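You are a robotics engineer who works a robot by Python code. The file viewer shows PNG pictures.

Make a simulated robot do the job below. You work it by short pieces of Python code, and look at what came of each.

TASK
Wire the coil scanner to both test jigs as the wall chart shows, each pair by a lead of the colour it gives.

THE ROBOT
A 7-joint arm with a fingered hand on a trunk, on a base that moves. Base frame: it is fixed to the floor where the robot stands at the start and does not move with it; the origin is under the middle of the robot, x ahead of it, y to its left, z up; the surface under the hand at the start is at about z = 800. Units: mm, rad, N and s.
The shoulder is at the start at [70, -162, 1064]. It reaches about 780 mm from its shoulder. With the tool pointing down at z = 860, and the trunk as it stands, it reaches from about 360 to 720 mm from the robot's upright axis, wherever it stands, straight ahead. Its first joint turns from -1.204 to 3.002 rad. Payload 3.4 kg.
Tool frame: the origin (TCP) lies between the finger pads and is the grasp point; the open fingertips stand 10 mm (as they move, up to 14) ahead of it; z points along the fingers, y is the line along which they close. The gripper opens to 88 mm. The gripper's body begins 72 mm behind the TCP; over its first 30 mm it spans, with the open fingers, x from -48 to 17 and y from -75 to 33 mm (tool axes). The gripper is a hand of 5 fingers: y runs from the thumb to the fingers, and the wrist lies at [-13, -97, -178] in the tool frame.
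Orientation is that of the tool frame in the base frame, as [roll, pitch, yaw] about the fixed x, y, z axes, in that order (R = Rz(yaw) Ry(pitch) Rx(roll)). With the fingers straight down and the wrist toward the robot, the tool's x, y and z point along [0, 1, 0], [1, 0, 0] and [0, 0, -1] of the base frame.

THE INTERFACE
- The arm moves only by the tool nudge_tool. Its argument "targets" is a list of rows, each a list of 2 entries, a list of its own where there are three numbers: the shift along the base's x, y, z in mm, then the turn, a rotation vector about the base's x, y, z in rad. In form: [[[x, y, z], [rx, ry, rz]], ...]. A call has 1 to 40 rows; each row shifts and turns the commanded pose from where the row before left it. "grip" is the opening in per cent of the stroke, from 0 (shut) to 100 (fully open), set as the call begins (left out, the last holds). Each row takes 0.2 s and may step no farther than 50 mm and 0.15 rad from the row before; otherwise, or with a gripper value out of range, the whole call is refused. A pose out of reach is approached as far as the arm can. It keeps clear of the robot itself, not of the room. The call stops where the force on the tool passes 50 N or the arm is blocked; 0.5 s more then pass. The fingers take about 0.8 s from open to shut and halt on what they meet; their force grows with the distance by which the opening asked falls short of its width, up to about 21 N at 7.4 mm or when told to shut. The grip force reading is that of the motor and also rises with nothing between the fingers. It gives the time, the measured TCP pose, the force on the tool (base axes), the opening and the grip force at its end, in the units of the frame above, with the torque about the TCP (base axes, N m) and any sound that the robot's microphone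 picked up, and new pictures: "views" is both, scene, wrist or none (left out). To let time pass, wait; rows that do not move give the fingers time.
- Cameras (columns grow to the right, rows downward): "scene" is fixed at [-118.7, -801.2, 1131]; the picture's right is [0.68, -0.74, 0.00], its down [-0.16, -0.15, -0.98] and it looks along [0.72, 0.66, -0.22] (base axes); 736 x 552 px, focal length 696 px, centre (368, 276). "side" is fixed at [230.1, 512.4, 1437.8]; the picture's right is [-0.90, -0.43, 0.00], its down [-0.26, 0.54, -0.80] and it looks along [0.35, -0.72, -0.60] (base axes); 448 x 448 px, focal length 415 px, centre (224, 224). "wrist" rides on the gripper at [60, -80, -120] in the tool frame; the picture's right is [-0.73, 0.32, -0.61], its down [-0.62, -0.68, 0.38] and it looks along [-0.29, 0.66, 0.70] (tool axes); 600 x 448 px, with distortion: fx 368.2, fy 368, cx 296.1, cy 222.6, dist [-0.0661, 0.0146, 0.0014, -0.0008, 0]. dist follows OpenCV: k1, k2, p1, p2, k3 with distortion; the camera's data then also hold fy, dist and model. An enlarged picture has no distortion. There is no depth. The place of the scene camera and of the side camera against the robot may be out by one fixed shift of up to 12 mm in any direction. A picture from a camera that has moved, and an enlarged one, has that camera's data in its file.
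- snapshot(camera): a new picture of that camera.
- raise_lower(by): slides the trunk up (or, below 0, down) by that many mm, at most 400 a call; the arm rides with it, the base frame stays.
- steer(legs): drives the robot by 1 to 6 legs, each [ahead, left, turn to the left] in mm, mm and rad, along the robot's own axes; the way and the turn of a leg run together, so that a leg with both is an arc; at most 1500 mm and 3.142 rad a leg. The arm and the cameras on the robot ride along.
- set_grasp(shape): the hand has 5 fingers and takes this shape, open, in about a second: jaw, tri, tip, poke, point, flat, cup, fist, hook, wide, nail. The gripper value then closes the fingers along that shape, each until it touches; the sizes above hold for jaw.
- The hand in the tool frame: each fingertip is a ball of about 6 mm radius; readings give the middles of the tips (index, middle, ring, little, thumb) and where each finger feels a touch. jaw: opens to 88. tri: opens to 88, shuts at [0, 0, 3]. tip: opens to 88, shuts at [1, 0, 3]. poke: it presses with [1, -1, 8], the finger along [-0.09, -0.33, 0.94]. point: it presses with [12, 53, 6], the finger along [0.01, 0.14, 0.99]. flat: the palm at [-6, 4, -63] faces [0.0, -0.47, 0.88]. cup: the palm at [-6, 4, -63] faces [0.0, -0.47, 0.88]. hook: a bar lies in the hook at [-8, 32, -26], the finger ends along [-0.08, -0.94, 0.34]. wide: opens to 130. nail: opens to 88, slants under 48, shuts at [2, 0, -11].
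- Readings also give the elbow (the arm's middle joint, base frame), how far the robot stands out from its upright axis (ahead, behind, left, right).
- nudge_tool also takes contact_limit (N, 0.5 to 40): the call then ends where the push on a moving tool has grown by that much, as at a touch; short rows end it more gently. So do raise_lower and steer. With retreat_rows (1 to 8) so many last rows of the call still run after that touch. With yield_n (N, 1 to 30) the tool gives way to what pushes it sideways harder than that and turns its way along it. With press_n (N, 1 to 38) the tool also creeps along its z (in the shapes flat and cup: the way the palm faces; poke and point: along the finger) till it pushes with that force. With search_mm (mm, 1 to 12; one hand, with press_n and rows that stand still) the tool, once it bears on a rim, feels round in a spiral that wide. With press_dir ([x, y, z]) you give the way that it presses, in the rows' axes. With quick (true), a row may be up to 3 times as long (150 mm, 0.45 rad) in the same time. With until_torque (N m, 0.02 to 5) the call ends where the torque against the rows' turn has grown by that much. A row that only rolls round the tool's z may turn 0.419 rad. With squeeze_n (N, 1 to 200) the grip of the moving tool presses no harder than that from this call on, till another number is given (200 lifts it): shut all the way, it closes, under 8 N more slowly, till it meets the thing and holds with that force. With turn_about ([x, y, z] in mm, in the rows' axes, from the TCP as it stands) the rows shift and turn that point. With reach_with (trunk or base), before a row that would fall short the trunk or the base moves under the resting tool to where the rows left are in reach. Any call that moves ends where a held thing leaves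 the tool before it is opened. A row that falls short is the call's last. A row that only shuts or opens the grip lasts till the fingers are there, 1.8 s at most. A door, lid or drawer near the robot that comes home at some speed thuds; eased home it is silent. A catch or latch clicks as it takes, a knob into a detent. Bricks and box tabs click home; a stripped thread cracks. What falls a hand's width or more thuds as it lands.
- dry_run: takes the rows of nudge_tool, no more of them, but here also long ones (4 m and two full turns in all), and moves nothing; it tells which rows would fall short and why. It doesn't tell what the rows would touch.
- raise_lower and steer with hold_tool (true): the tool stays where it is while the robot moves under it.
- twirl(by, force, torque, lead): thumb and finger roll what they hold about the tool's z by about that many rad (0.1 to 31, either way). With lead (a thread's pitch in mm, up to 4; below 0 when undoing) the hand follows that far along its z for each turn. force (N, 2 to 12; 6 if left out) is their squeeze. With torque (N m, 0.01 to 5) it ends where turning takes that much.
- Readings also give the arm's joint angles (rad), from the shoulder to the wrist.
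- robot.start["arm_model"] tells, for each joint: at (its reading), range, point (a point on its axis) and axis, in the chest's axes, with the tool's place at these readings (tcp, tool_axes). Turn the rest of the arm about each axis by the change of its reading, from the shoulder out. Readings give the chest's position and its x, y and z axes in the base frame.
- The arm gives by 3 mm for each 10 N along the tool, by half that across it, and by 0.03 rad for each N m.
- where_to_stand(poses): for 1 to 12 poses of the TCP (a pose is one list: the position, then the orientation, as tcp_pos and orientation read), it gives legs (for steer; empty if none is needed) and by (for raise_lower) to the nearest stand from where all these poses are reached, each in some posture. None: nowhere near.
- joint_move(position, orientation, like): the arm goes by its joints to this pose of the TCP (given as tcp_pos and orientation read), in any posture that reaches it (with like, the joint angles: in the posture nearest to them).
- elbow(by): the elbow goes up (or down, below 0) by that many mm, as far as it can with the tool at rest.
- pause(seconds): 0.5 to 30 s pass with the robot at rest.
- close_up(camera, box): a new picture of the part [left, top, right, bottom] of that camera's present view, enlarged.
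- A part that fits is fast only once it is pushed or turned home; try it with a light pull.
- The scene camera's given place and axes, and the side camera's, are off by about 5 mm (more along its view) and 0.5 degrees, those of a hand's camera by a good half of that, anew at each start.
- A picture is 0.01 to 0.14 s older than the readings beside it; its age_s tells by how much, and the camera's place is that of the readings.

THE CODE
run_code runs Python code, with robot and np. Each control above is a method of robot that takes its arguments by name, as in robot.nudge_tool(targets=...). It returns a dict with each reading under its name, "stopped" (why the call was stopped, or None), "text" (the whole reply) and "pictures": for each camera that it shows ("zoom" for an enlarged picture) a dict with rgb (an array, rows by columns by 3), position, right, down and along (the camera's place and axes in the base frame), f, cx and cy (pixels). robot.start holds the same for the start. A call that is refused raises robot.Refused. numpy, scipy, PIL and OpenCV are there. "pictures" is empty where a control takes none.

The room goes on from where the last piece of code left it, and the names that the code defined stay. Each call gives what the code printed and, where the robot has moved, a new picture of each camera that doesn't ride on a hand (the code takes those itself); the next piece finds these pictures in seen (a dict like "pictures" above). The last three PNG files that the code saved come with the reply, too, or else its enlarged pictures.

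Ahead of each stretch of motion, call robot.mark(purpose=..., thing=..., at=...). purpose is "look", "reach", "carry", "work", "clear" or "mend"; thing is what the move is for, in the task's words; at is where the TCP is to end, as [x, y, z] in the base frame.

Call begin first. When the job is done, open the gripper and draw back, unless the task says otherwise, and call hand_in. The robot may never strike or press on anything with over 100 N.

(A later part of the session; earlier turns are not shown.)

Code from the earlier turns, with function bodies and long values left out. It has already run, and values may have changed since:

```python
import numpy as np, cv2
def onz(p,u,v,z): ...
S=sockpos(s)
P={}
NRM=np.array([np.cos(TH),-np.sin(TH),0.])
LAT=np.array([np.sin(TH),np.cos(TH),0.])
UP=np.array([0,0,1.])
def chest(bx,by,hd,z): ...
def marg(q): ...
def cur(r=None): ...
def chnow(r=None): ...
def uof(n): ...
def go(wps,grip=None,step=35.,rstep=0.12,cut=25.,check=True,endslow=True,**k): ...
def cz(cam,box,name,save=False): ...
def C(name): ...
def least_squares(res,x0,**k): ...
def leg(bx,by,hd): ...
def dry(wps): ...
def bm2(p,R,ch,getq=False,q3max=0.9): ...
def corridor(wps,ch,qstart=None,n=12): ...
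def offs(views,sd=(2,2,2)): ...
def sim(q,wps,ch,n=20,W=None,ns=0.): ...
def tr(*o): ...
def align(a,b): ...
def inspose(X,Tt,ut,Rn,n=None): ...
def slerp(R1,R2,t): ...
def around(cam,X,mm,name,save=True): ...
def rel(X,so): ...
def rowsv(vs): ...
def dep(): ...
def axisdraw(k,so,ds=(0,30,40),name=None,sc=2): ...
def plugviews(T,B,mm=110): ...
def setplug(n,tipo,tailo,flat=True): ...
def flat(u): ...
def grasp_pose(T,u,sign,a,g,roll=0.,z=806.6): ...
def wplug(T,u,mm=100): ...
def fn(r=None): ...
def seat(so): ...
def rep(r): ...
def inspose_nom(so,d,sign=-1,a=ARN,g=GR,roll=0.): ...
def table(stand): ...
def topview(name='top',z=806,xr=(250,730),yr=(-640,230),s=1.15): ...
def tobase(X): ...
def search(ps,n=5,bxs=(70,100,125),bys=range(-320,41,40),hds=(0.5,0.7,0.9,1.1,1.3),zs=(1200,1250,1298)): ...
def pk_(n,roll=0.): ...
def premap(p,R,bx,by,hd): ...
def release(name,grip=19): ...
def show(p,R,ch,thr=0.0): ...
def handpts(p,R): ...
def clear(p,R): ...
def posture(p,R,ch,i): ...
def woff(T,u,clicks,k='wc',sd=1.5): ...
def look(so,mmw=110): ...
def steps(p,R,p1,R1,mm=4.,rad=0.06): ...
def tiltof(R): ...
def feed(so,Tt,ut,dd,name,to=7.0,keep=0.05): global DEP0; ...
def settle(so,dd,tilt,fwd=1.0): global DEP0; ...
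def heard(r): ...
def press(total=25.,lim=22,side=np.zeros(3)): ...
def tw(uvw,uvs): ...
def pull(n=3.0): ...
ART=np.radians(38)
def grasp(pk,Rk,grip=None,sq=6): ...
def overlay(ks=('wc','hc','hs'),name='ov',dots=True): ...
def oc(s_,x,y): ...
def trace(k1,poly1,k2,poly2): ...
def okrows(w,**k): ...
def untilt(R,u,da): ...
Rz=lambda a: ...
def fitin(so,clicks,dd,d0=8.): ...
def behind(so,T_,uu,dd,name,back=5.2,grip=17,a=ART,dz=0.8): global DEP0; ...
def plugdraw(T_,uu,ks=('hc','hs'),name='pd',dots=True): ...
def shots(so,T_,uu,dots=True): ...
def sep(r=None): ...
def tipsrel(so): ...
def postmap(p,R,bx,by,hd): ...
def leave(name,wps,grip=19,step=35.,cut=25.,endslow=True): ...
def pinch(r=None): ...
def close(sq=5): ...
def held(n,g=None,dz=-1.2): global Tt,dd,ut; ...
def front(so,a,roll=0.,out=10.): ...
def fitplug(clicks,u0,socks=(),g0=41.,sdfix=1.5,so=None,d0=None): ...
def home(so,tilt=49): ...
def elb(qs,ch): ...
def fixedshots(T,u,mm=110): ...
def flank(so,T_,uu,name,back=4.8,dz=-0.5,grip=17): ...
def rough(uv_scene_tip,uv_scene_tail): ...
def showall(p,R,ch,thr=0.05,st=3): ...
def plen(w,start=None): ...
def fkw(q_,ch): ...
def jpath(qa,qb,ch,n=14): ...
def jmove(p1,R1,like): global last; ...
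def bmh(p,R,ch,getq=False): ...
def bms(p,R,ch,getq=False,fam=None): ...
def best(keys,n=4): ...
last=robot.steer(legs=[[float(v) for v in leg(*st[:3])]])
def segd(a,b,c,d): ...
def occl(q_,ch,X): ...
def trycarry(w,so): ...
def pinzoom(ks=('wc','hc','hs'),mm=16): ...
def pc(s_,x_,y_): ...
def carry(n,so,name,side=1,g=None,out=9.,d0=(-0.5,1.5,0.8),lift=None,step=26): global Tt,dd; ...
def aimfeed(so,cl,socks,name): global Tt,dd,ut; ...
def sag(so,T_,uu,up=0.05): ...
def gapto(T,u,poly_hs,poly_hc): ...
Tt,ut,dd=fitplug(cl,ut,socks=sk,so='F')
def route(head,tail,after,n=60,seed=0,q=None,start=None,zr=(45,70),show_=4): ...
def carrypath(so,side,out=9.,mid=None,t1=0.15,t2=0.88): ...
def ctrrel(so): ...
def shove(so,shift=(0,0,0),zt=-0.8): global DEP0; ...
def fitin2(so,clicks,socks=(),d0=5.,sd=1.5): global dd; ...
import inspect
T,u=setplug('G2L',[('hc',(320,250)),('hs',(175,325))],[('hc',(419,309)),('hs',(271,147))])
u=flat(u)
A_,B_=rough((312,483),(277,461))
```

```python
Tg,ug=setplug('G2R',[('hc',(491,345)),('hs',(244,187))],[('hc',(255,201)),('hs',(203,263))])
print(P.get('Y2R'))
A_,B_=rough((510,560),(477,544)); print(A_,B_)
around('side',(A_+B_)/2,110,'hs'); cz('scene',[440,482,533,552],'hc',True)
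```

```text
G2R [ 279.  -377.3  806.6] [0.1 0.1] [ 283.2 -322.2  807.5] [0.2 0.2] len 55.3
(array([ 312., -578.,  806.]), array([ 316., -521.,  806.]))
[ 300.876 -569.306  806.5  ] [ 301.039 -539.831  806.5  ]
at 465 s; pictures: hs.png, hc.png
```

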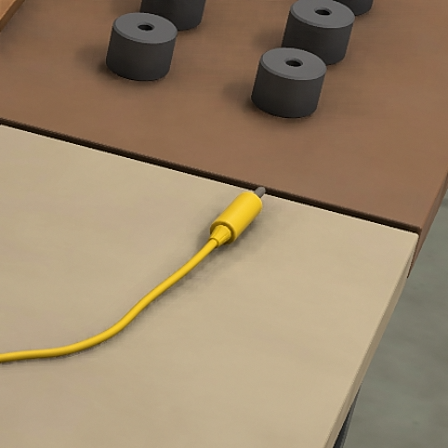

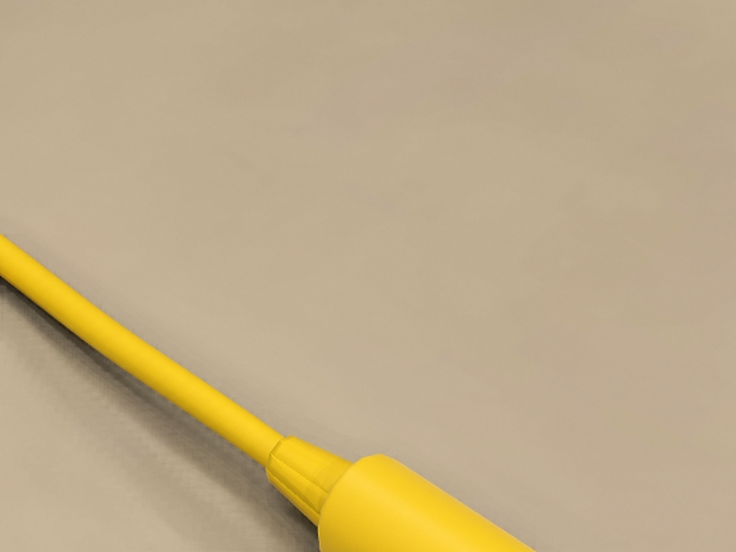

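```python
T,u=P['G2L'][0],flat(uof('G2L'))
pk,Rk=grasp_pose(T,u,-1,ART,41,0,807.3); pk=pk+np.cross(u,UP)*1.0
print(pk,bms(pk,Rk,chnow(),True))
p,R=cur(); pi_,Ri=inspose_nom('7',-10,a=ART,g=41)
head=[(p-NRM*6+UP*16,R),(p-NRM*42+UP*42+LAT*8,R)]; tail=[(pk+[8,-8,40],slerp(R,untilt(Rk,u,0.08),0.97)),(pk+[0,0,3.5],Rk)]
def arcw(p,R,pi_,Ri): return [(p+[0,0,14],R),(p+[20,-12,48],slerp(R,Ri,0.1)),(np.array([490,-35,880.]),slerp(R,Ri,0.55)),(pi_-NRM*40+UP*30+LAT*36,slerp(R,Ri,0.92)),(pi_-NRM*15+UP*4,Ri),(pi_,Ri)]
w3=arcw(pk,Rk,pi_,Ri)
o=route(head,tail,w3); w=o[0][1]; print([a[0].round(0).tolist() for a in w]); print(elb(o[0][2],chnow())[::8].round(0)); print(o[0][2][::8].round(2))
```

```text
[323.002 119.38  809.787] (np.float64(0.7343327353751121), array([ 0.675,  0.333, -1.594,  1.486,  1.595, -0.66 , -2.128]))
21.2 15.1 608 0.44 [ 0.52  0.32 -1.35  1.5   1.43 -0.84 -2.13] [ 0.21  1.19 -1.    1.57  1.13  0.03 -0.98] True
21.8 15.4 634 0.39 [ 0.51  0.32 -1.34  1.5   1.42 -0.85 -2.13] [ 0.21  1.19 -1.01  1.57  1.15  0.03 -0.99] True
21.8 15.6 617 0.44 [ 0.53  0.32 -1.36  1.5   1.44 -0.83 -2.13] [ 0.2   1.19 -1.    1.57  1.11  0.03 -0.95] True
21.9 15.3 666 0.4 [ 0.51  0.32 -1.33  1.5   1.42 -0.85 -2.13] [ 0.21  1.19 -1.01  1.57  1.16  0.04 -1.  ] True
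[[633.0, -322.0, 853.0], [598.0, -312.0, 879.0], [533.0, -173.0, 902.0], [331.0, 111.0, 850.0], [323.0, 119.0, 813.0]]
[[ 383. -477. 1193.]
 [ 378. -485. 1205.]
 [ 352. -505. 1224.]
 [ 370. -483. 1187.]
 [ 414. -246. 1054.]
 [ 396. -238. 1041.]
 [ 399. -240. 1043.]
 [ 407. -271. 1051.]
 [ 384. -410. 1101.]
 [ 346. -484. 1164.]
 [ 350. -479. 1158.]
 [ 373. -471. 1168.]]
[[ 0.36  1.27 -1.25  1.4   0.55  0.26 -0.3 ]
 [ 0.32  1.32 -1.2   1.48  0.59  0.23 -0.34]
 [-0.13  1.39 -0.74  1.72  0.98  0.13 -0.77]
 [ 0.15  1.25 -0.84  2.05  0.98 -0.42 -0.93]
 [ 0.58  0.37 -1.35  1.67  1.34 -0.91 -1.85]
 [ 0.52  0.32 -1.35  1.5   1.43 -0.84 -2.13]
 [ 0.53  0.33 -1.35  1.54  1.41 -0.85 -2.08]
 [ 0.52  0.44 -1.3   1.74  1.28 -0.81 -1.82]
 [ 0.29  0.89 -0.98  1.95  1.06 -0.51 -1.34]
 [-0.07  1.18 -0.65  1.8   1.02 -0.15 -1.01]
 [-0.02  1.16 -0.72  1.64  1.08 -0.05 -1.01]
 [ 0.21  1.19 -1.    1.57  1.13  0.03 -0.98]]
at 465 s; pictures: scene, side
```

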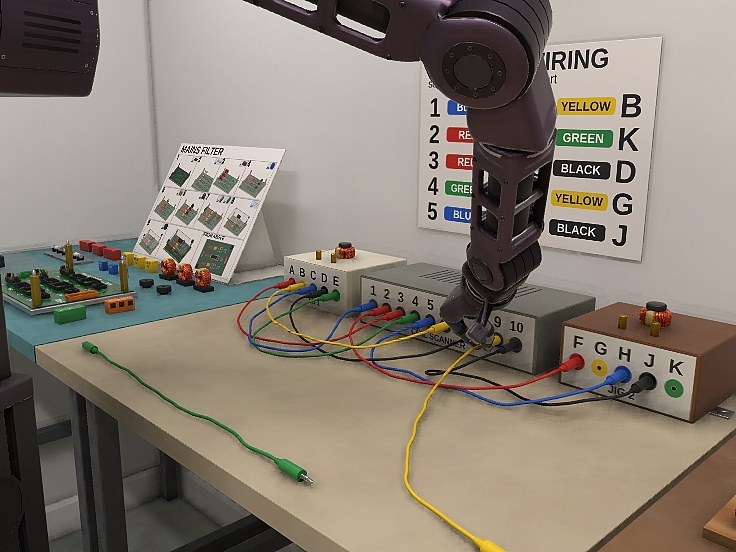

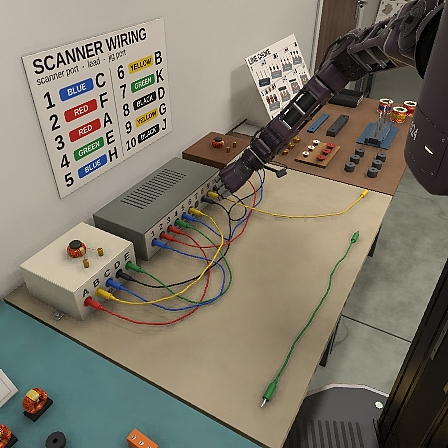

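```python
w=o[0][1]
p,R=release('yellow plug in port 9',grip=18)
w[0]=(p-NRM*6+UP*16,R)
robot.mark(purpose='reach',thing='green lead, plug for port 7',at=pk.round(1).tolist())
r=go(w,step=38); rep(r); print(r['joint angles'])
seat('9'); wplug(T,u); fixedshots(T,u)
```

```text
t 466.3 stop  tcp [636.9, -322.1, 837.4] F [0.6, 0.6, -0.5] mean [1.02, 0.49, -0.08] gap 18.8 gf 0.0 []
   tips [-0.1, 14.6, 3.6] [-0.3, -15.7, 2.4] touch None z [834.6 835.7]
go 19 rows; err [-0.3  0.1  1.2] [-0.007  0.    -0.001]  t 470.6 stop None tcp [322.7, 119.5, 814.5] F [1.0, 0.3, 0.2] gap 18.9 gf 0.0
t 470.6 stop  tcp [322.7, 119.5, 814.5] F [1.0, 0.3, 0.2] mean None gap 18.9 gf 0.0 []
   tips [-0.1, 14.6, 3.6] [-1.0, -15.3, 1.6] touch None z [811.7 813.8]
[0.588, 0.335, -1.449, 1.504, 1.487, -0.773, -2.103]
[[337.0, 307.0], [318.0, 260.0], [275.0, 155.0], [258.0, 113.0]]
at 471 s; pictures: scene, side, seat.png, wc.png, fx.png
```

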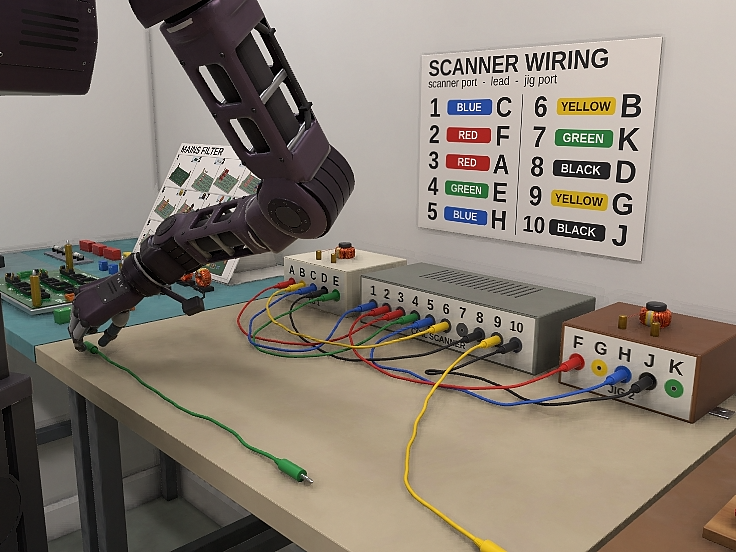

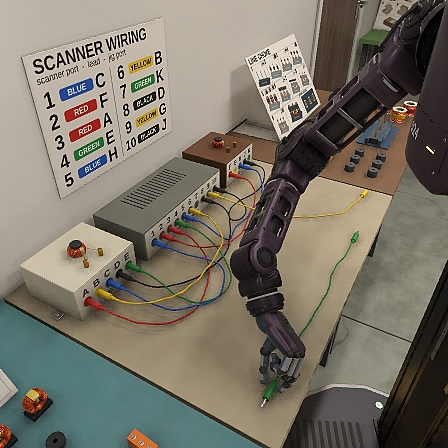

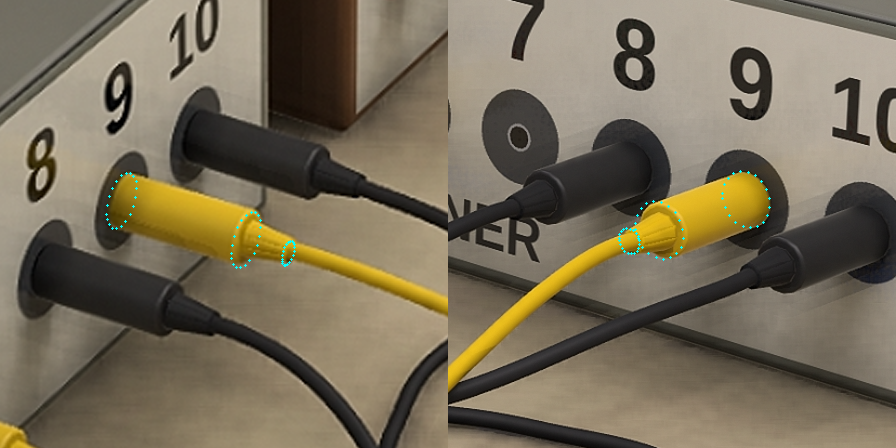

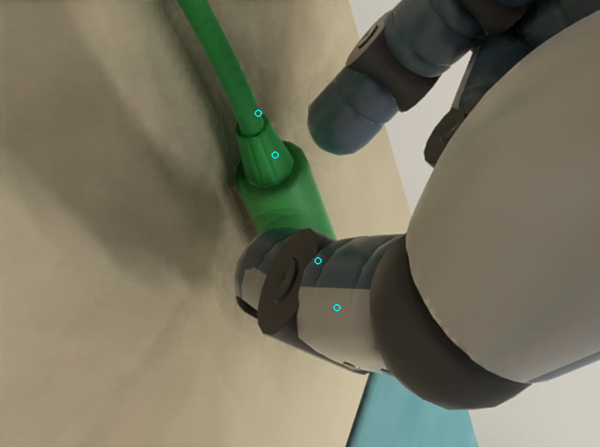

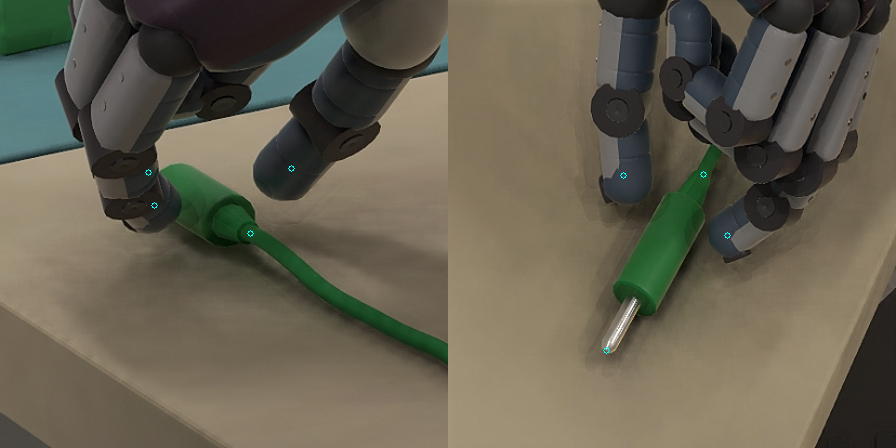

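```python
def carryw(n,so,name,wf,g=None,out=10.,d0=(-0.3,2.3,0.4),step=26):
    global Tt,dd
    u=held(n,g); Tt=Tt+np.array([0.62,0,0.79])*2.0; dd=np.array(d0,float); p,R=cur(); pi_,Ri=front(so,ART,out=out)
    w=wf(p,R,pi_,Ri); trycarry(w,so)
    robot.mark(purpose='carry',thing=name,at=pi_.round(1).tolist())
    r=go(w,step=step,rstep=0.115,cut=30); rep(r); print(r['joint angles'],sep())
    look(so); pinzoom(); overlay()
ok=close(6)
if ok: carryw('G2L','7','green plug to port 7',arcw)
```

```text
t 471.5 stop  tcp [323.8, 120.0, 808.3] F [0.8, 1.0, 1.1] mean [-0.14, -0.18, 0.24] gap 19.0 gf 0.1 []
   tips [-0.1, 14.6, 3.6] [-1.0, -15.3, 1.6] touch [[3.5, 15.5, 9.7], None, None, None, None] z [805.5 807.6]
t 473.4 stop  tcp [323.7, 119.9, 808.5] F [0.0, 1.1, 2.9] mean [-1.09, 0.77, 2.87] gap 8.4 gf 6.4 []
   tips [0.5, 10.0, 3.1] [0.1, -8.4, 2.5] touch [[0.0, 8.0, 4.8], None, None, None, [0.0, -5.1, 3.1]] z [805.7 806.5]
grasp ok True sep 18.4
g 40.6 [-31.3   1.3  28.3] [-0.791  0.004  0.612]
True end [ 0.28  1.2  -1.09  1.55  1.04  0.06 -0.85] marg 0.57 elbow [ 376. -469. 1176.] min z 1051.0 sight [46, 166]
go 24 rows; err [-0.3 -1.7  2. ] [ 0.003 -0.005  0.008]  t 478.7 stop None tcp [625.9, -265.1, 843.2] F [-0.5, 0.4, 0.3] gap 7.5 gf 2.6
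t 478.7 stop  tcp [625.9, -265.1, 843.2] F [-0.5, 0.4, 0.3] mean None gap 7.5 gf 2.6 []
   tips [-0.1, 11.6, 4.1] [-0.7, -9.3, 2.8] touch [[1.0, 6.7, 3.4], None, None, None, [1.8, -5.3, 4.4]] z [840.1 841.4]
[0.251, 1.208, -1.061, 1.562, 1.0, 0.059, -0.822] 20.9
wc pred tip/front/rear/tail [[317.0, 274.0], [300.0, 229.0], [261.0, 123.0], [246.0, 82.0]] socket [[323.0, 282.0]]
hc pred tip/front/rear/tail [[422.0, 265.0], [376.0, 281.0], [284.0, 312.0], [253.0, 322.0]] socket [[437.0, 261.0]]
hs pred tip/front/rear/tail [[205.0, 209.0], [239.0, 220.0], [305.0, 242.0], [327.0, 249.0]] socket [[179.0, 211.0]]
wc [[236, 263], [192, 144]]
hc [[712, 203], [573, 249]]
hs [[1030, 197], [1218, 259]]
wc tip/front/rear/tail in overlay [[253, 309], [232, 254], [187, 130], [168, 78]]
hc tip/front/rear/tail in overlay [[769, 184], [700, 207], [565, 252], [517, 268]]
hs tip/front/rear/tail in overlay [[983, 182], [1058, 206], [1200, 253], [1250, 269]]
at 479 s; pictures: scene, side, hs.png, pin.png, ov.png
```

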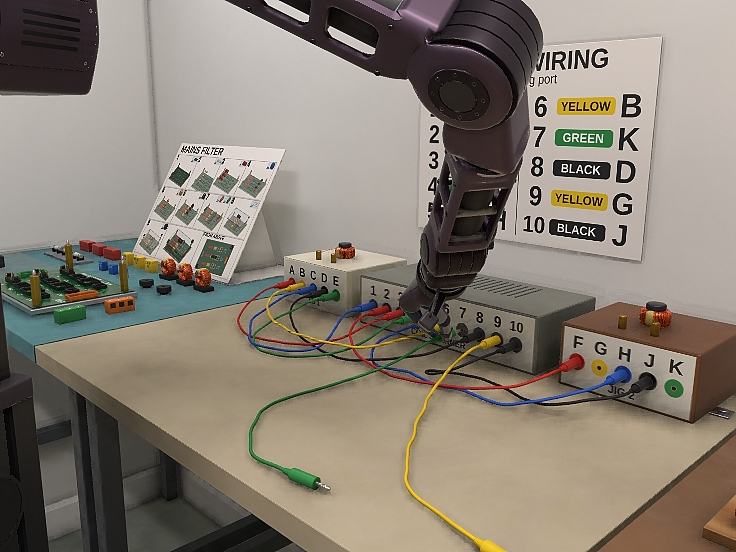

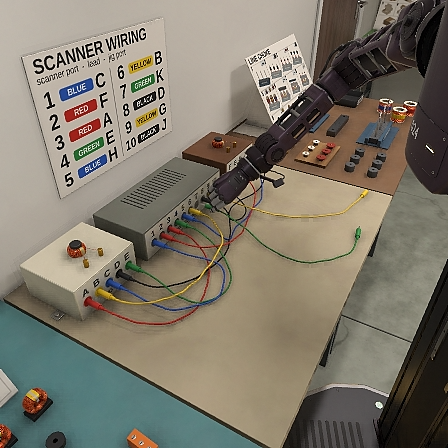

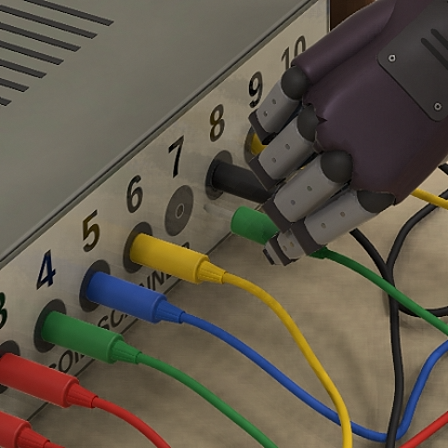

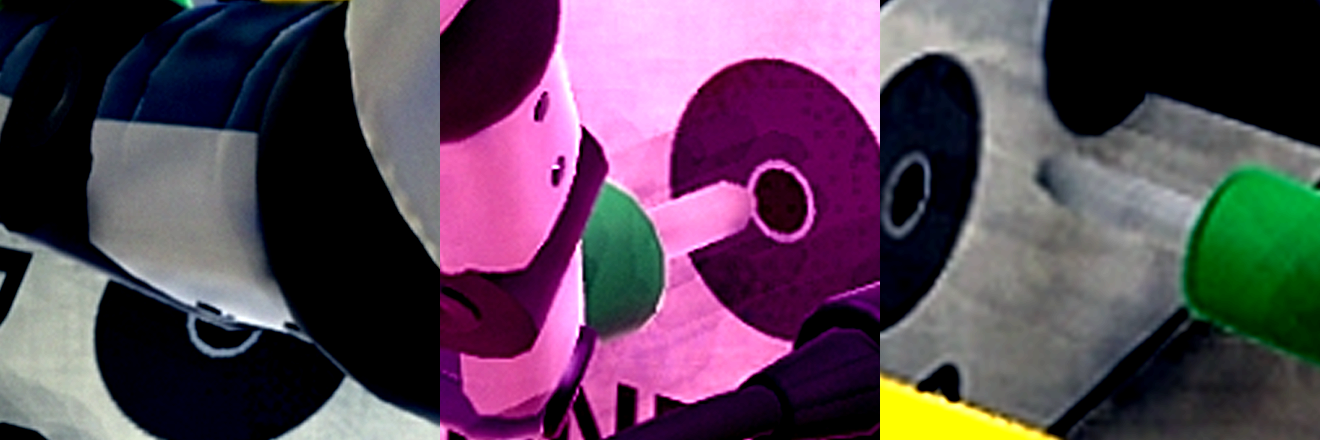

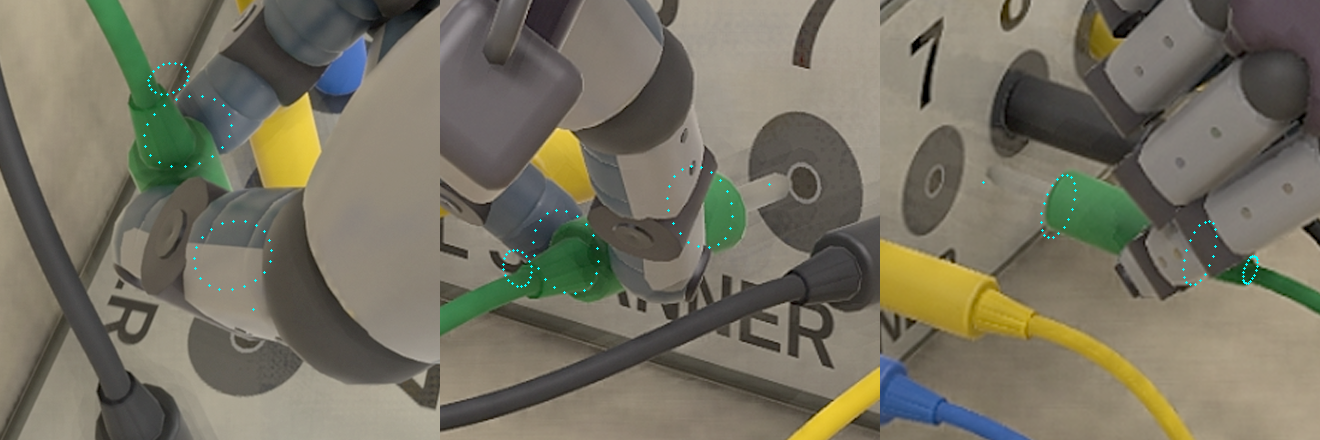

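```python
cl=[pc(0,752,203),pc(0,1042,172),oc(56.5,148,96),oc(46,171,152),oc(56.5,530,280),oc(46,583,263),oc(16,1063,203),('hs','r0',np.array([393,58.])),('hs','r1',np.array([437,105.]))]
aimfeed('7',cl,[('wc','7',pc(0,225,329)[2])],'green plug into port 7')
```

```text
tip [-31.1  -2.6  31.1] axis [-0.812 -0.022  0.583] g 41.2 pinch off axis [0.1 3.1 3.7] off [-0.8  3.2  1. ] res [ 0.   0.4 -0.2 -0.3  0.1  1.2 -0.7 -0.6 -0.2 -0.1 -1.6 -0.6 -0.7 -1.3 -0.5  0.4  0.6  0.9  0.9 -1.6]
tip rel. hole (in, left, up) [-9.21 -4.38  2.57] sd [0.36 0.36 0.31] axis left/up -0.018 0.04 sd [0.007 0.009]
t 481.0 stop stopped in row 8: the force on the tool changed by as much a tcp [641.8, -262.3, 838.4] F [0.0, -0.8, 0.2] mean None gap 9.8 gf 3.6 []
   tips [0.9, 9.8, 2.4] [-0.4, -10.7, 2.9] touch [[0.8, 6.0, 4.6], None, None, None, [1.7, -5.7, 3.2]] z [836.  836.3]
depth 6.5
[-35.8   1.5   0.9]
wc [[272, 339], [244, 274], [180, 129], [153, 68]]
hc [[804, 164], [722, 196], [564, 257], [507, 280]]
hs [[945, 162], [1033, 195], [1201, 258], [1260, 280]]
at 481 s; pictures: scene, side, pd.png
```

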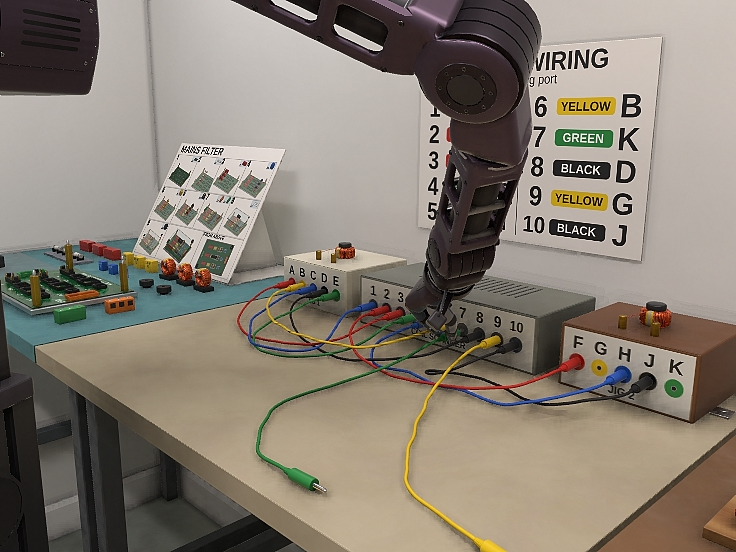

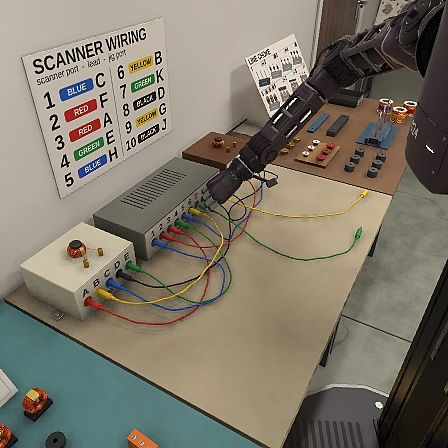

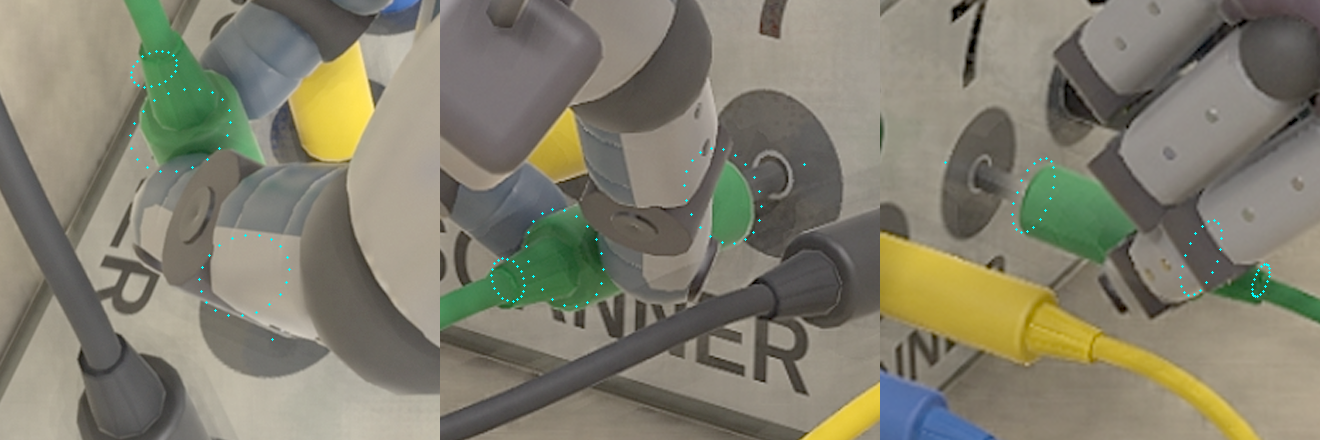

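```python
cl=[oc(56.5,158,45),oc(46,186,112),oc(56.5,500,284),oc(46,559,261),oc(16,1043,205),oc(56.5,1268,290)]
T_,uu=fitin2('7',cl); T_,uu=sag('7',T_,uu,up=0.07)
assert 3<rel(T_,'7')[0]<7
flank('7',T_,uu,'green plug into port 7',grip=16,back=5.2,dz=-0.6); shots('7',T_,uu); print(ctrrel('7'))
```

```text
depth, left, up [ 4.623 -0.003  0.057] dd [-0.   2.1 -0.1] res [ 0.1  1.3 -0.2 -1.2 -0.3  0.3 -0.9  0.3 -0.6 -2.  -0.2 -1.2 -0.   0.3  0.6 -0.7 -0.7] boot [-45.3    0.13  -2.59]
t 482.4 stop  tcp [630.0, -261.2, 835.3] F [0.4, 0.0, 0.5] mean None gap 15.6 gf 0.0 []
   tips [-0.1, 12.3, 3.1] [-0.9, -13.7, 1.7] touch None z [832.8 834.6]
err [0.2 0.8 0.1] tips [-46.3   0.5  -2.6] want [-46.47   0.08  -3.85]
wc [[273, 339], [244, 274], [180, 129], [153, 69]]
hc [[804, 159], [723, 193], [564, 261], [507, 285]]
hs [[945, 158], [1033, 193], [1201, 261], [1260, 284]]
[-46.3   0.8  -3.9]
at 482 s; pictures: scene, side, pd.png
```

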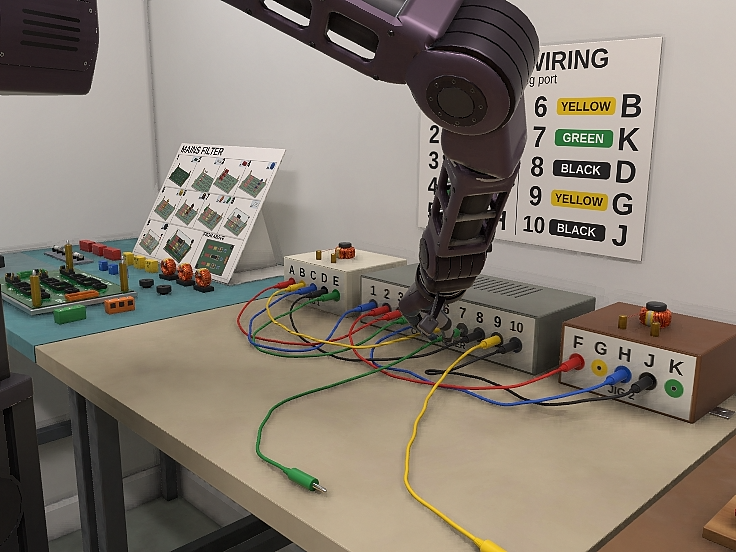

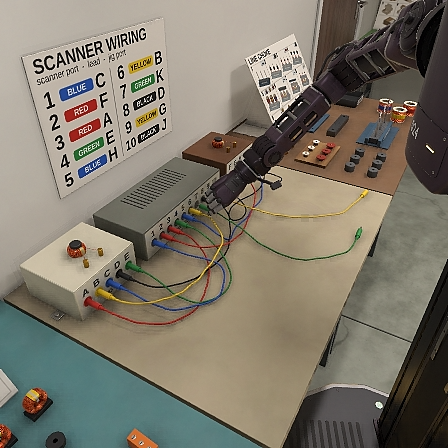

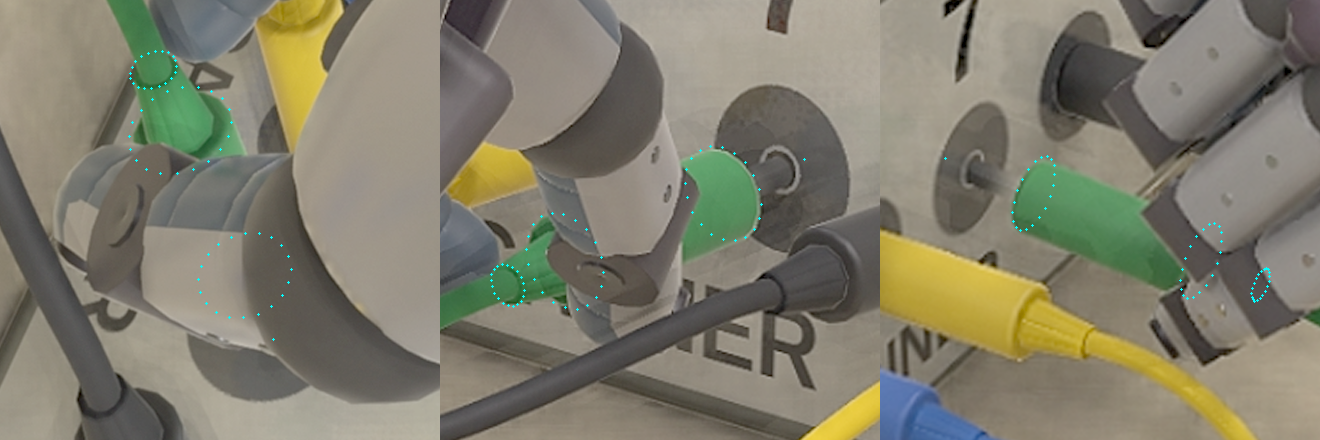

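```python
s_=shove('7',(0,-0.4,-0.2),zt=-0.8); seat('7')
```

```text
t 483.7 stop  tcp [630.3, -261.3, 835.6] F [0.2, -0.6, -0.1] mean None gap 4.2 gf 6.9 []
   tips [0.5, 5.7, 4.0] [0.2, -8.0, 1.9] touch [[1.6, 2.9, 2.7], None, None, None, [-0.6, -2.9, 2.9]] z [832.1 834. ]
13.7 [-46.3  -0.1  -3.3] [-46.    0.8  -3.6]
t 485.5 stop  tcp [644.7, -262.6, 840.3] F [-13.0, 2.3, 0.0] mean None gap 4.0 gf 6.4 ['heard: snap']
   tips [2.1, 6.7, 3.2] [2.6, -8.0, 1.4] touch [[1.2, 3.6, 3.6], None, None, None, [2.3, -4.4, 2.9]] z [836.4 837.7]
14.7 [-31.6   0.4   1.1] -13.1 True
t 487.3 stop  tcp [640.0, -262.2, 837.1] F [2.8, 0.6, -0.3] mean [0.74, 1.09, 0.48] gap 2.8 gf 6.9 []
   tips [1.6, 7.0, 2.4] [0.3, -6.7, 2.6] touch [[0.8, 2.7, 3.3], None, None, None, [0.5, -3.6, 3.0]] z [834.2 834.9]
pull 2.8 depth 11.3
at 487 s; pictures: scene, side, seat.png
```

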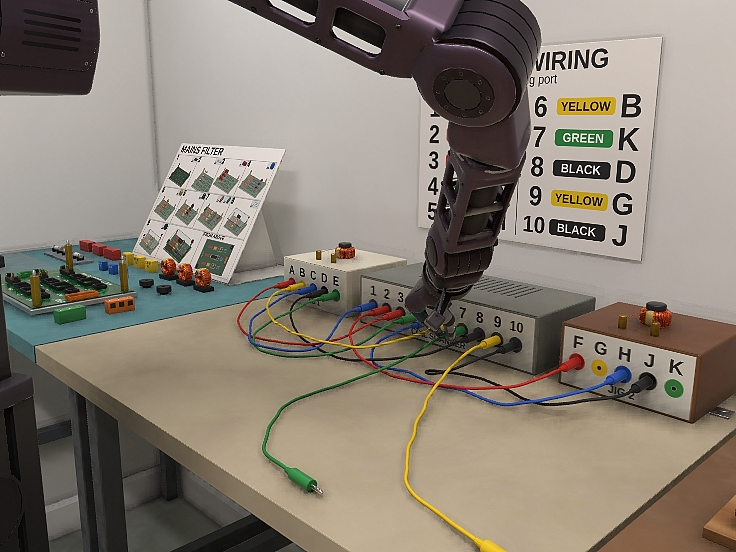

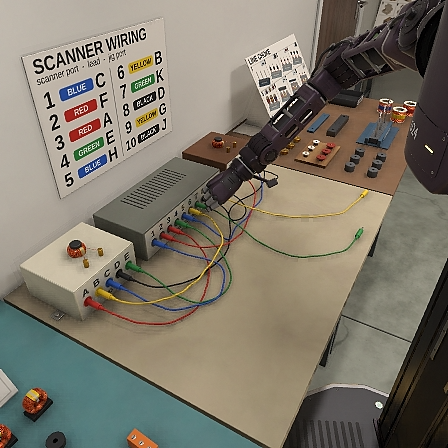

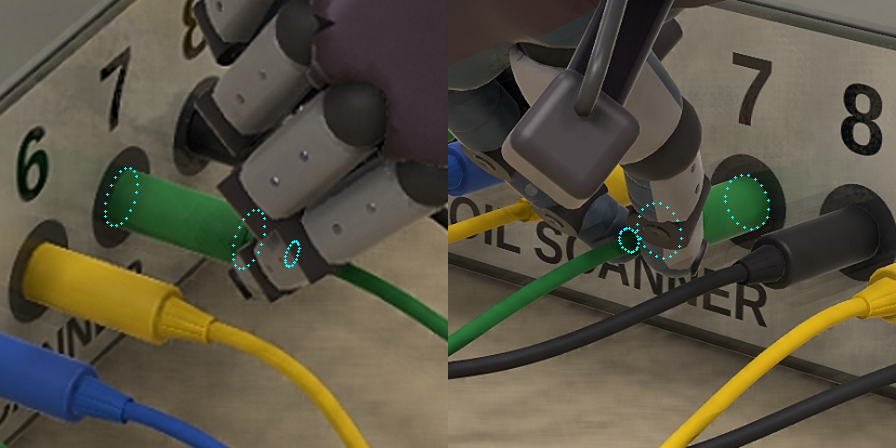

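```python
A_,B_=rough((322,494),(286,469)); print(A_,B_); plugviews(A_,B_,100)
```

```text
[ 270.632 -398.28   806.5  ] [ 278.765 -341.282  806.5  ]
hc [[491.0, 363.0], [258.0, 202.0]]
hs [[251.0, 190.0], [200.0, 266.0]]
at 487 s; pictures: hc.png, hs.png
```

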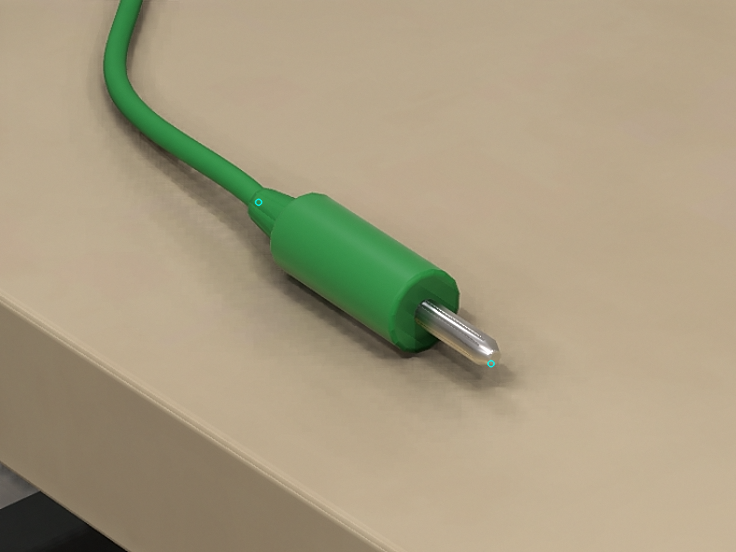

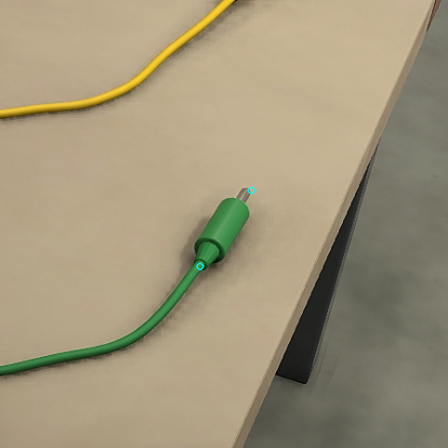

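```python
PICS['gc']=PICS['hc'] if 'PICS' in globals() else None
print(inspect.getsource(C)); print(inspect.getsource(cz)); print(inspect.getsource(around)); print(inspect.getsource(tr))
```

```text
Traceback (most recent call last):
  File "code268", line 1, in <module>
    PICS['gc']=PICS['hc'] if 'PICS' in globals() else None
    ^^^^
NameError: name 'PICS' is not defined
at 487 s; pictures: none, as the robot has not moved
```

```python
Tg,ug=setplug('G2R',[('hc',(494,357)),('hs',(247,189))],[('hc',(258,201)),('hs',(202,263))]); print(ug)
print('table edge',onz(C('hc'),200,428,800),onz(C('hs'),300,325,800))
around('side',np.array([302,-560,806.5]),80,'hs'); cz('scene',[450,482,543,552],'hc',True)
```

```text
G2R [ 272.  -397.7  806.8] [0.1 0.1] [ 278.1 -342.2  807.3] [0.2 0.2] len 55.9
[-0.11  -0.994 -0.011]
table edge [ 240.099 -373.35   800.   ] [ 238.71  -331.176  800.   ]
at 487 s; pictures: hs.png, hc.png
```

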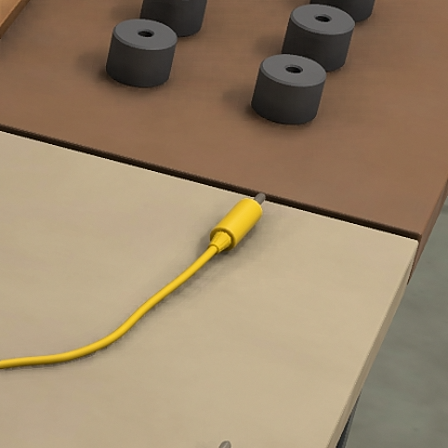

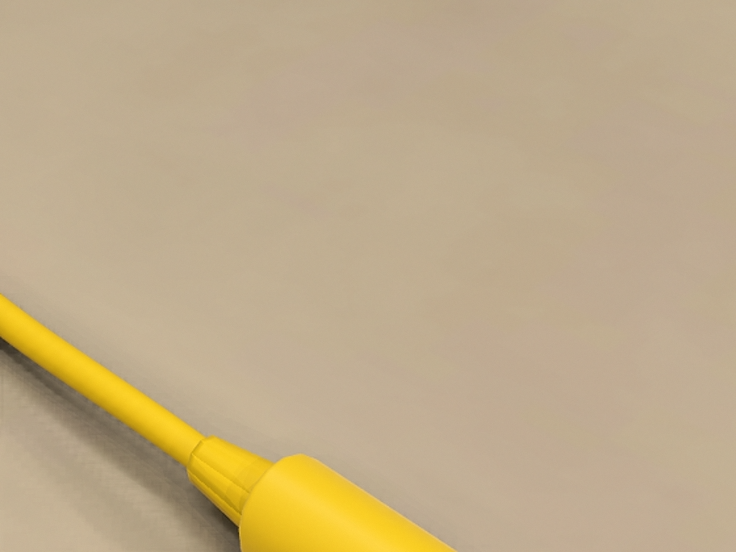

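```python
By,e=tr(('hc',(200,453)),('hs',(216,247))); Ty=onz(C('hs'),262,194,806.5); print(By,e,Ty,np.linalg.norm(Ty-By))
uy=flat(Ty-By); Ty=By+56.3*uy; Ty[2]=806.5; P['Y2R']=(Ty,By); print(Ty,uy)
ug=flat(ug)
def PP(a1=ART,a2=ART): return [grasp_pose(Ty,uy,-1,a1,41,0,807.3),inspose_nom('G',15,a=ART,g=51),grasp_pose(Tg,ug,-1,a2,41,0,807.3),inspose_nom('K',15,a=ART,g=51)]
ps=PP(); print('here',[round(float(bms(p_,R_,chnow())),2) for p_,R_ in ps], last['robot x, y, heading'],chnow()[0])
out=[]
for bx in (20,45,70,95):
  for by in range(-340,-99,40):
    for hd in (-0.3,-0.1,0.1,0.3,0.5,0.7):
      if np.hypot(bx-283,by+559)<280: continue
      for z in (1297,1240):
        m=[bms(p_,R_,chest(bx,by,hd,z)) for p_,R_ in ps]; out.append((min(m),bx,by,hd,z,np.round(m,2).tolist()))
out.sort(reverse=True)
for o_ in out[:12]: print(o_)
```

```text
[ 303.603 -536.521  807.884] [0.2 0.2] [ 294.067 -592.396  806.5  ] 56.70001670554829
[ 294.131 -592.018  806.5  ] [-0.168 -0.986  0.   ]
here [0.16, 0.4, 0.16, -0.46] [94.4, -107.5, 0.397] [  98.9 -111.3 1301.5]
(np.float64(0.17641619621966176), 95, -140, 0.1, 1240, [0.28, 0.68, 0.18, 0.35])
(np.float64(0.16778387488240887), 95, -140, -0.1, 1240, [0.34, 0.69, 0.2, 0.17])
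(np.float64(0.14618735718326964), 95, -180, 0.1, 1297, [0.33, 0.69, 0.15, 0.28])
(np.float64(0.13772038954340604), 95, -180, -0.3, 1240, [0.31, 0.65, 0.14, 0.23])
(np.float64(0.13046369844007732), 95, -140, 0.3, 1240, [0.13, 0.67, 0.13, 0.35])
(np.float64(0.1267611299934801), 70, -140, 0.3, 1240, [0.2, 0.63, 0.13, 0.18])
(np.float64(0.11606818967736876), 95, -180, -0.1, 1240, [0.28, 0.79, 0.12, 0.49])
(np.float64(0.10154480825742485), 70, -180, 0.3, 1297, [0.27, 0.64, 0.1, 0.11])
(np.float64(0.09852084423424307), 95, -180, 0.3, 1297, [0.19, 0.67, 0.1, 0.35])
(np.float64(0.08523923769569297), 95, -180, 0.1, 1240, [0.26, 0.79, 0.09, 0.53])
(np.float64(0.07775287598764014), 70, -140, 0.1, 1240, [0.36, 0.63, 0.15, 0.08])
(np.float64(0.07766154519438828), 70, -180, -0.1, 1240, [0.31, 0.69, 0.08, 0.27])
at 487 s; pictures: none, as the robot has not moved
```

```python
print(last['text'][:1500])
p,R=cur()
head=[(p-NRM*6+UP*16,R),(p-NRM*48+UP*50-LAT*4,R)]
qh=sim(last['joint angles'],head,chnow(),n=8)[-1]; print(qh.round(2))
def seqw(p0,R0):
    (py,Ry),_,(pg,Rg),_=PP(); pG,RG=inspose_nom('G',-10,a=ART,g=41); pK,RK=inspose_nom('K',-10,a=ART,g=41); pG2,_=inspose_nom('G',16,a=ART,g=47); pK2,_=inspose_nom('K',16,a=ART,g=47)
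    return [(py+[8,8,40],slerp(R0,Ry,0.97)),(py,Ry),(py+[20,5,48],slerp(Ry,RG,0.15)),(pG-NRM*50+UP*22,slerp(Ry,RG,0.88)),(pG2,RG),(pG2-NRM*42+UP*42,RG),(pg+[8,8,40],slerp(RG,Rg,0.97)),(pg,Rg),(pg+[20,-5,48],slerp(Rg,RK,0.15)),(pK-NRM*50+UP*22,slerp(Rg,RK,0.88)),(pK2,RK)]
for st in [(95,-180,0.1),(95,-160,0.1),(95,-200,0.1),(95,-180,0.0),(95,-180,0.2),(95,-200,0.2),(95,-220,0.3),(95,-200,-0.1)]:
    ch=chest(st[0]+4,st[1]-4,st[2],1298); p1,R1=postmap(*head[-1],*st)
    qs=sim(qh,seqw(p1,R1),ch,n=8); m=marg(qs)
    print(st,p1.round(0),'marg',m[8::8].round(2),'min',m.min().round(2)); print('    ',qs[16].round(2),qs[40].round(2),qs[64].round(2),qs[88].round(2),elb(qs,ch)[[16,64]].round(0).tolist(),occl(qs[40],ch,S['G']-10*NRM),occl(qs[88],ch,S['K']-10*NRM))
```

```text
time: 487.3
tcp_pos: [640.0, -262.2, 837.1]
orientation: [-3.134, 0.662, 3.089]
wrist_force: [2.8, 0.6, -0.3]
mean force: [0.74, 1.09, 0.48]
ft_torque: [-0.02, -0.01, 0.0]
finger_gap: 2.8
gripper_force: 6.9
shape: tip
fingertips: [[1.6, 7.0, 2.4], [-7.3, -2.3, -48.8], [-20.9, -4.0, -55.0], [-31.0, -4.6, -59.5], [0.3, -6.7, 2.6]]
touch: [[0.8, 2.7, 3.3], -, -, -, [0.5, -3.6, 3.0]]
joint angles: [0.424, 1.194, -1.248, 1.497, 0.946, 0.086, -0.723]
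elbow: [389.3, -461.3, 1179.4]
joints allow a turn about the tool's z of: [0.0, 0.0]
trunk travel left (down, up): [-787.0, 153.0]
robot x, y, heading: [94.4, -107.5, 0.397]
stands out: [462.0, 261.0, 261.0, 505.0]
chest position: [98.9, -111.3, 1301.5]
chest axes: [[0.9219, 0.3875, -0.0008], [-0.3875, 0.9219, 0.0025], [0.0017, -0.002, 1.0]]
[-0.3   1.23 -0.41  1.84  0.81 -0.14 -0.73]
(95, -180, 0.1) [ 525. -474.  887.] marg [ 0.21  0.18  0.32  0.87  0.48  0.47 -0.02 -0.02  0.17  0.98  0.3 ] min -0.02
     [-0.66 -0.22  0.59  2.01 -0.28 -0.54 -0.28] [ 1.08  0.99 -2.09  1.12  0.51  0.49 -0.13] [-0.89 -0.42  0.    2.03 -1.33 -0.61  0.51] [ 0.68  0.98 -1.34  0.7  -0.23  0.84  0.26] [[12.0, -303.0, 1042.0], [-29.0, -231.0, 1099.0]] [47, 162] [52, 164]
(95, -160, 0.1) [ 525. -454.  887.] marg [ 0.27  0.24  0.32  0.92  0.63  0.61 -0.11 -0.14  0.13  0.89  0.09] min -0.14
     [-0.66 -0.16  0.61  1.98 -0.22 -0.54 -0.29] [ 0.98  1.02 -1.93  1.04  0.32  0.55  0.01] [-0.87 -0.55  0.18  2.05 -1.2  -0.43  0.33] [ 0.69  0.92 -1.3   0.49 -0.26  0.98  0.24] [[13.0, -301.0, 1040.0], [-16.0, -180.0, 1105.0]] [47, 162] [52, 164]
(95, -200, 0.1) [ 525. -494.  887.] marg [ 0.15  0.13  0.3   0.83  0.37  0.39 -0.08 -0.07  0.1   1.06  0.44] min -0.08
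     [-0.66 -0.27  0.56  2.03 -0.35 -0.53 -0.27] [ 1.14  0.96 -2.2   1.18  0.7   0.46 -0.27] [-0.9  -0.47 -0.03  2.   -1.42 -0.61  0.56] [ 0.73  1.02 -1.47  0.84 -0.12  0.73  0.23] [[12.0, -305.0, 1045.0], [-26.0, -236.0, 1105.0]] [47, 162] [52, 164]
(95, -180, 0.0) [ 494. -516.  887.] marg [ 0.25  0.22  0.33  0.9   0.14  0.14 -0.83 -0.72 -0.73  0.19 -0.14] min -0.83
     [-0.63 -0.18  0.5   2.01 -0.31 -0.56 -0.31] [ 1.25  0.79 -2.43  1.06  0.82  0.57 -0.25] [ 0.31  0.58 -1.88  2.01 -0.35 -2.13  1.58] [ 1.07  0.8  -2.32  0.61 -2.57 -0.9   3.14] [[9.0, -303.0, 1035.0], [245.0, -491.0, 1036.0]] [47, 162] [52, 164]
(95, -180, 0.2) [ 552. -430.  887.] marg [ 0.17  0.15  0.27  0.85  0.76  1.   -0.51 -0.53 -0.23  1.    0.34] min -0.53
     [-0.69 -0.25  0.67  2.   -0.26 -0.51 -0.26] [ 0.74  1.14 -1.6   1.16  0.17  0.46  0.06] [-0.71 -0.93  0.6   2.04 -0.74 -0.07 -0.32] [ 0.43  1.07 -1.02  0.74 -0.31  0.85  0.28] [[15.0, -303.0, 1050.0], [44.0, -116.0, 1132.0]] [47, 162] [52, 164]
(95, -200, 0.2) [ 552. -450.  887.] marg [ 0.11  0.09  0.28  0.81  0.82  0.87 -0.15 -0.13  0.03  0.94  0.48] min -0.15
     [-0.69 -0.31  0.65  2.03 -0.32 -0.5  -0.24] [ 0.84  1.13 -1.75  1.23  0.34  0.4  -0.06] [-0.91 -0.53  0.05  2.01 -1.43 -0.59  0.6 ] [ 0.37  1.09 -0.94  0.88 -0.39  0.75  0.34] [[15.0, -305.0, 1052.0], [-21.0, -233.0, 1112.0]] [47, 162] [52, 164]
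(95, -220, 0.3) [ 575. -423.  887.] marg [ 0.02 -0.    0.19  0.68  0.92  0.88 -0.35 -0.29 -0.17  0.48  0.61] min -0.35
     [-0.7  -0.4   0.7   2.04 -0.37 -0.47 -0.2 ] [ 0.52  1.22 -1.37  1.32  0.26  0.33 -0.04] [-0.9  -0.7   0.15  2.   -1.56 -0.51  0.69] [ 0.1   1.16 -0.74  1.01 -0.29  0.67  0.3 ] [[18.0, -307.0, 1062.0], [-8.0, -221.0, 1127.0]] [47, 162] [52, 164]
(95, -200, -0.1) [ 458. -574.  887.] marg [ 0.23  0.2   0.31  0.91  0.65  0.88  0.22  0.23  0.3   0.15 -0.07] min -0.07
     [-0.6  -0.2   0.39  2.02 -0.39 -0.58 -0.32] [ 0.6   0.7  -0.91  1.05  1.93 -0.66 -2.24] [-0.81 -0.17 -0.32  1.97 -1.33 -0.87  0.54] [ 1.2   0.62 -2.64  0.66  0.85  0.88 -0.07] [[7.0, -304.0, 1032.0], [-42.0, -288.0, 1071.0]] [47, 162] [52, 164]
at 487 s; pictures: none, as the robot has not moved
```

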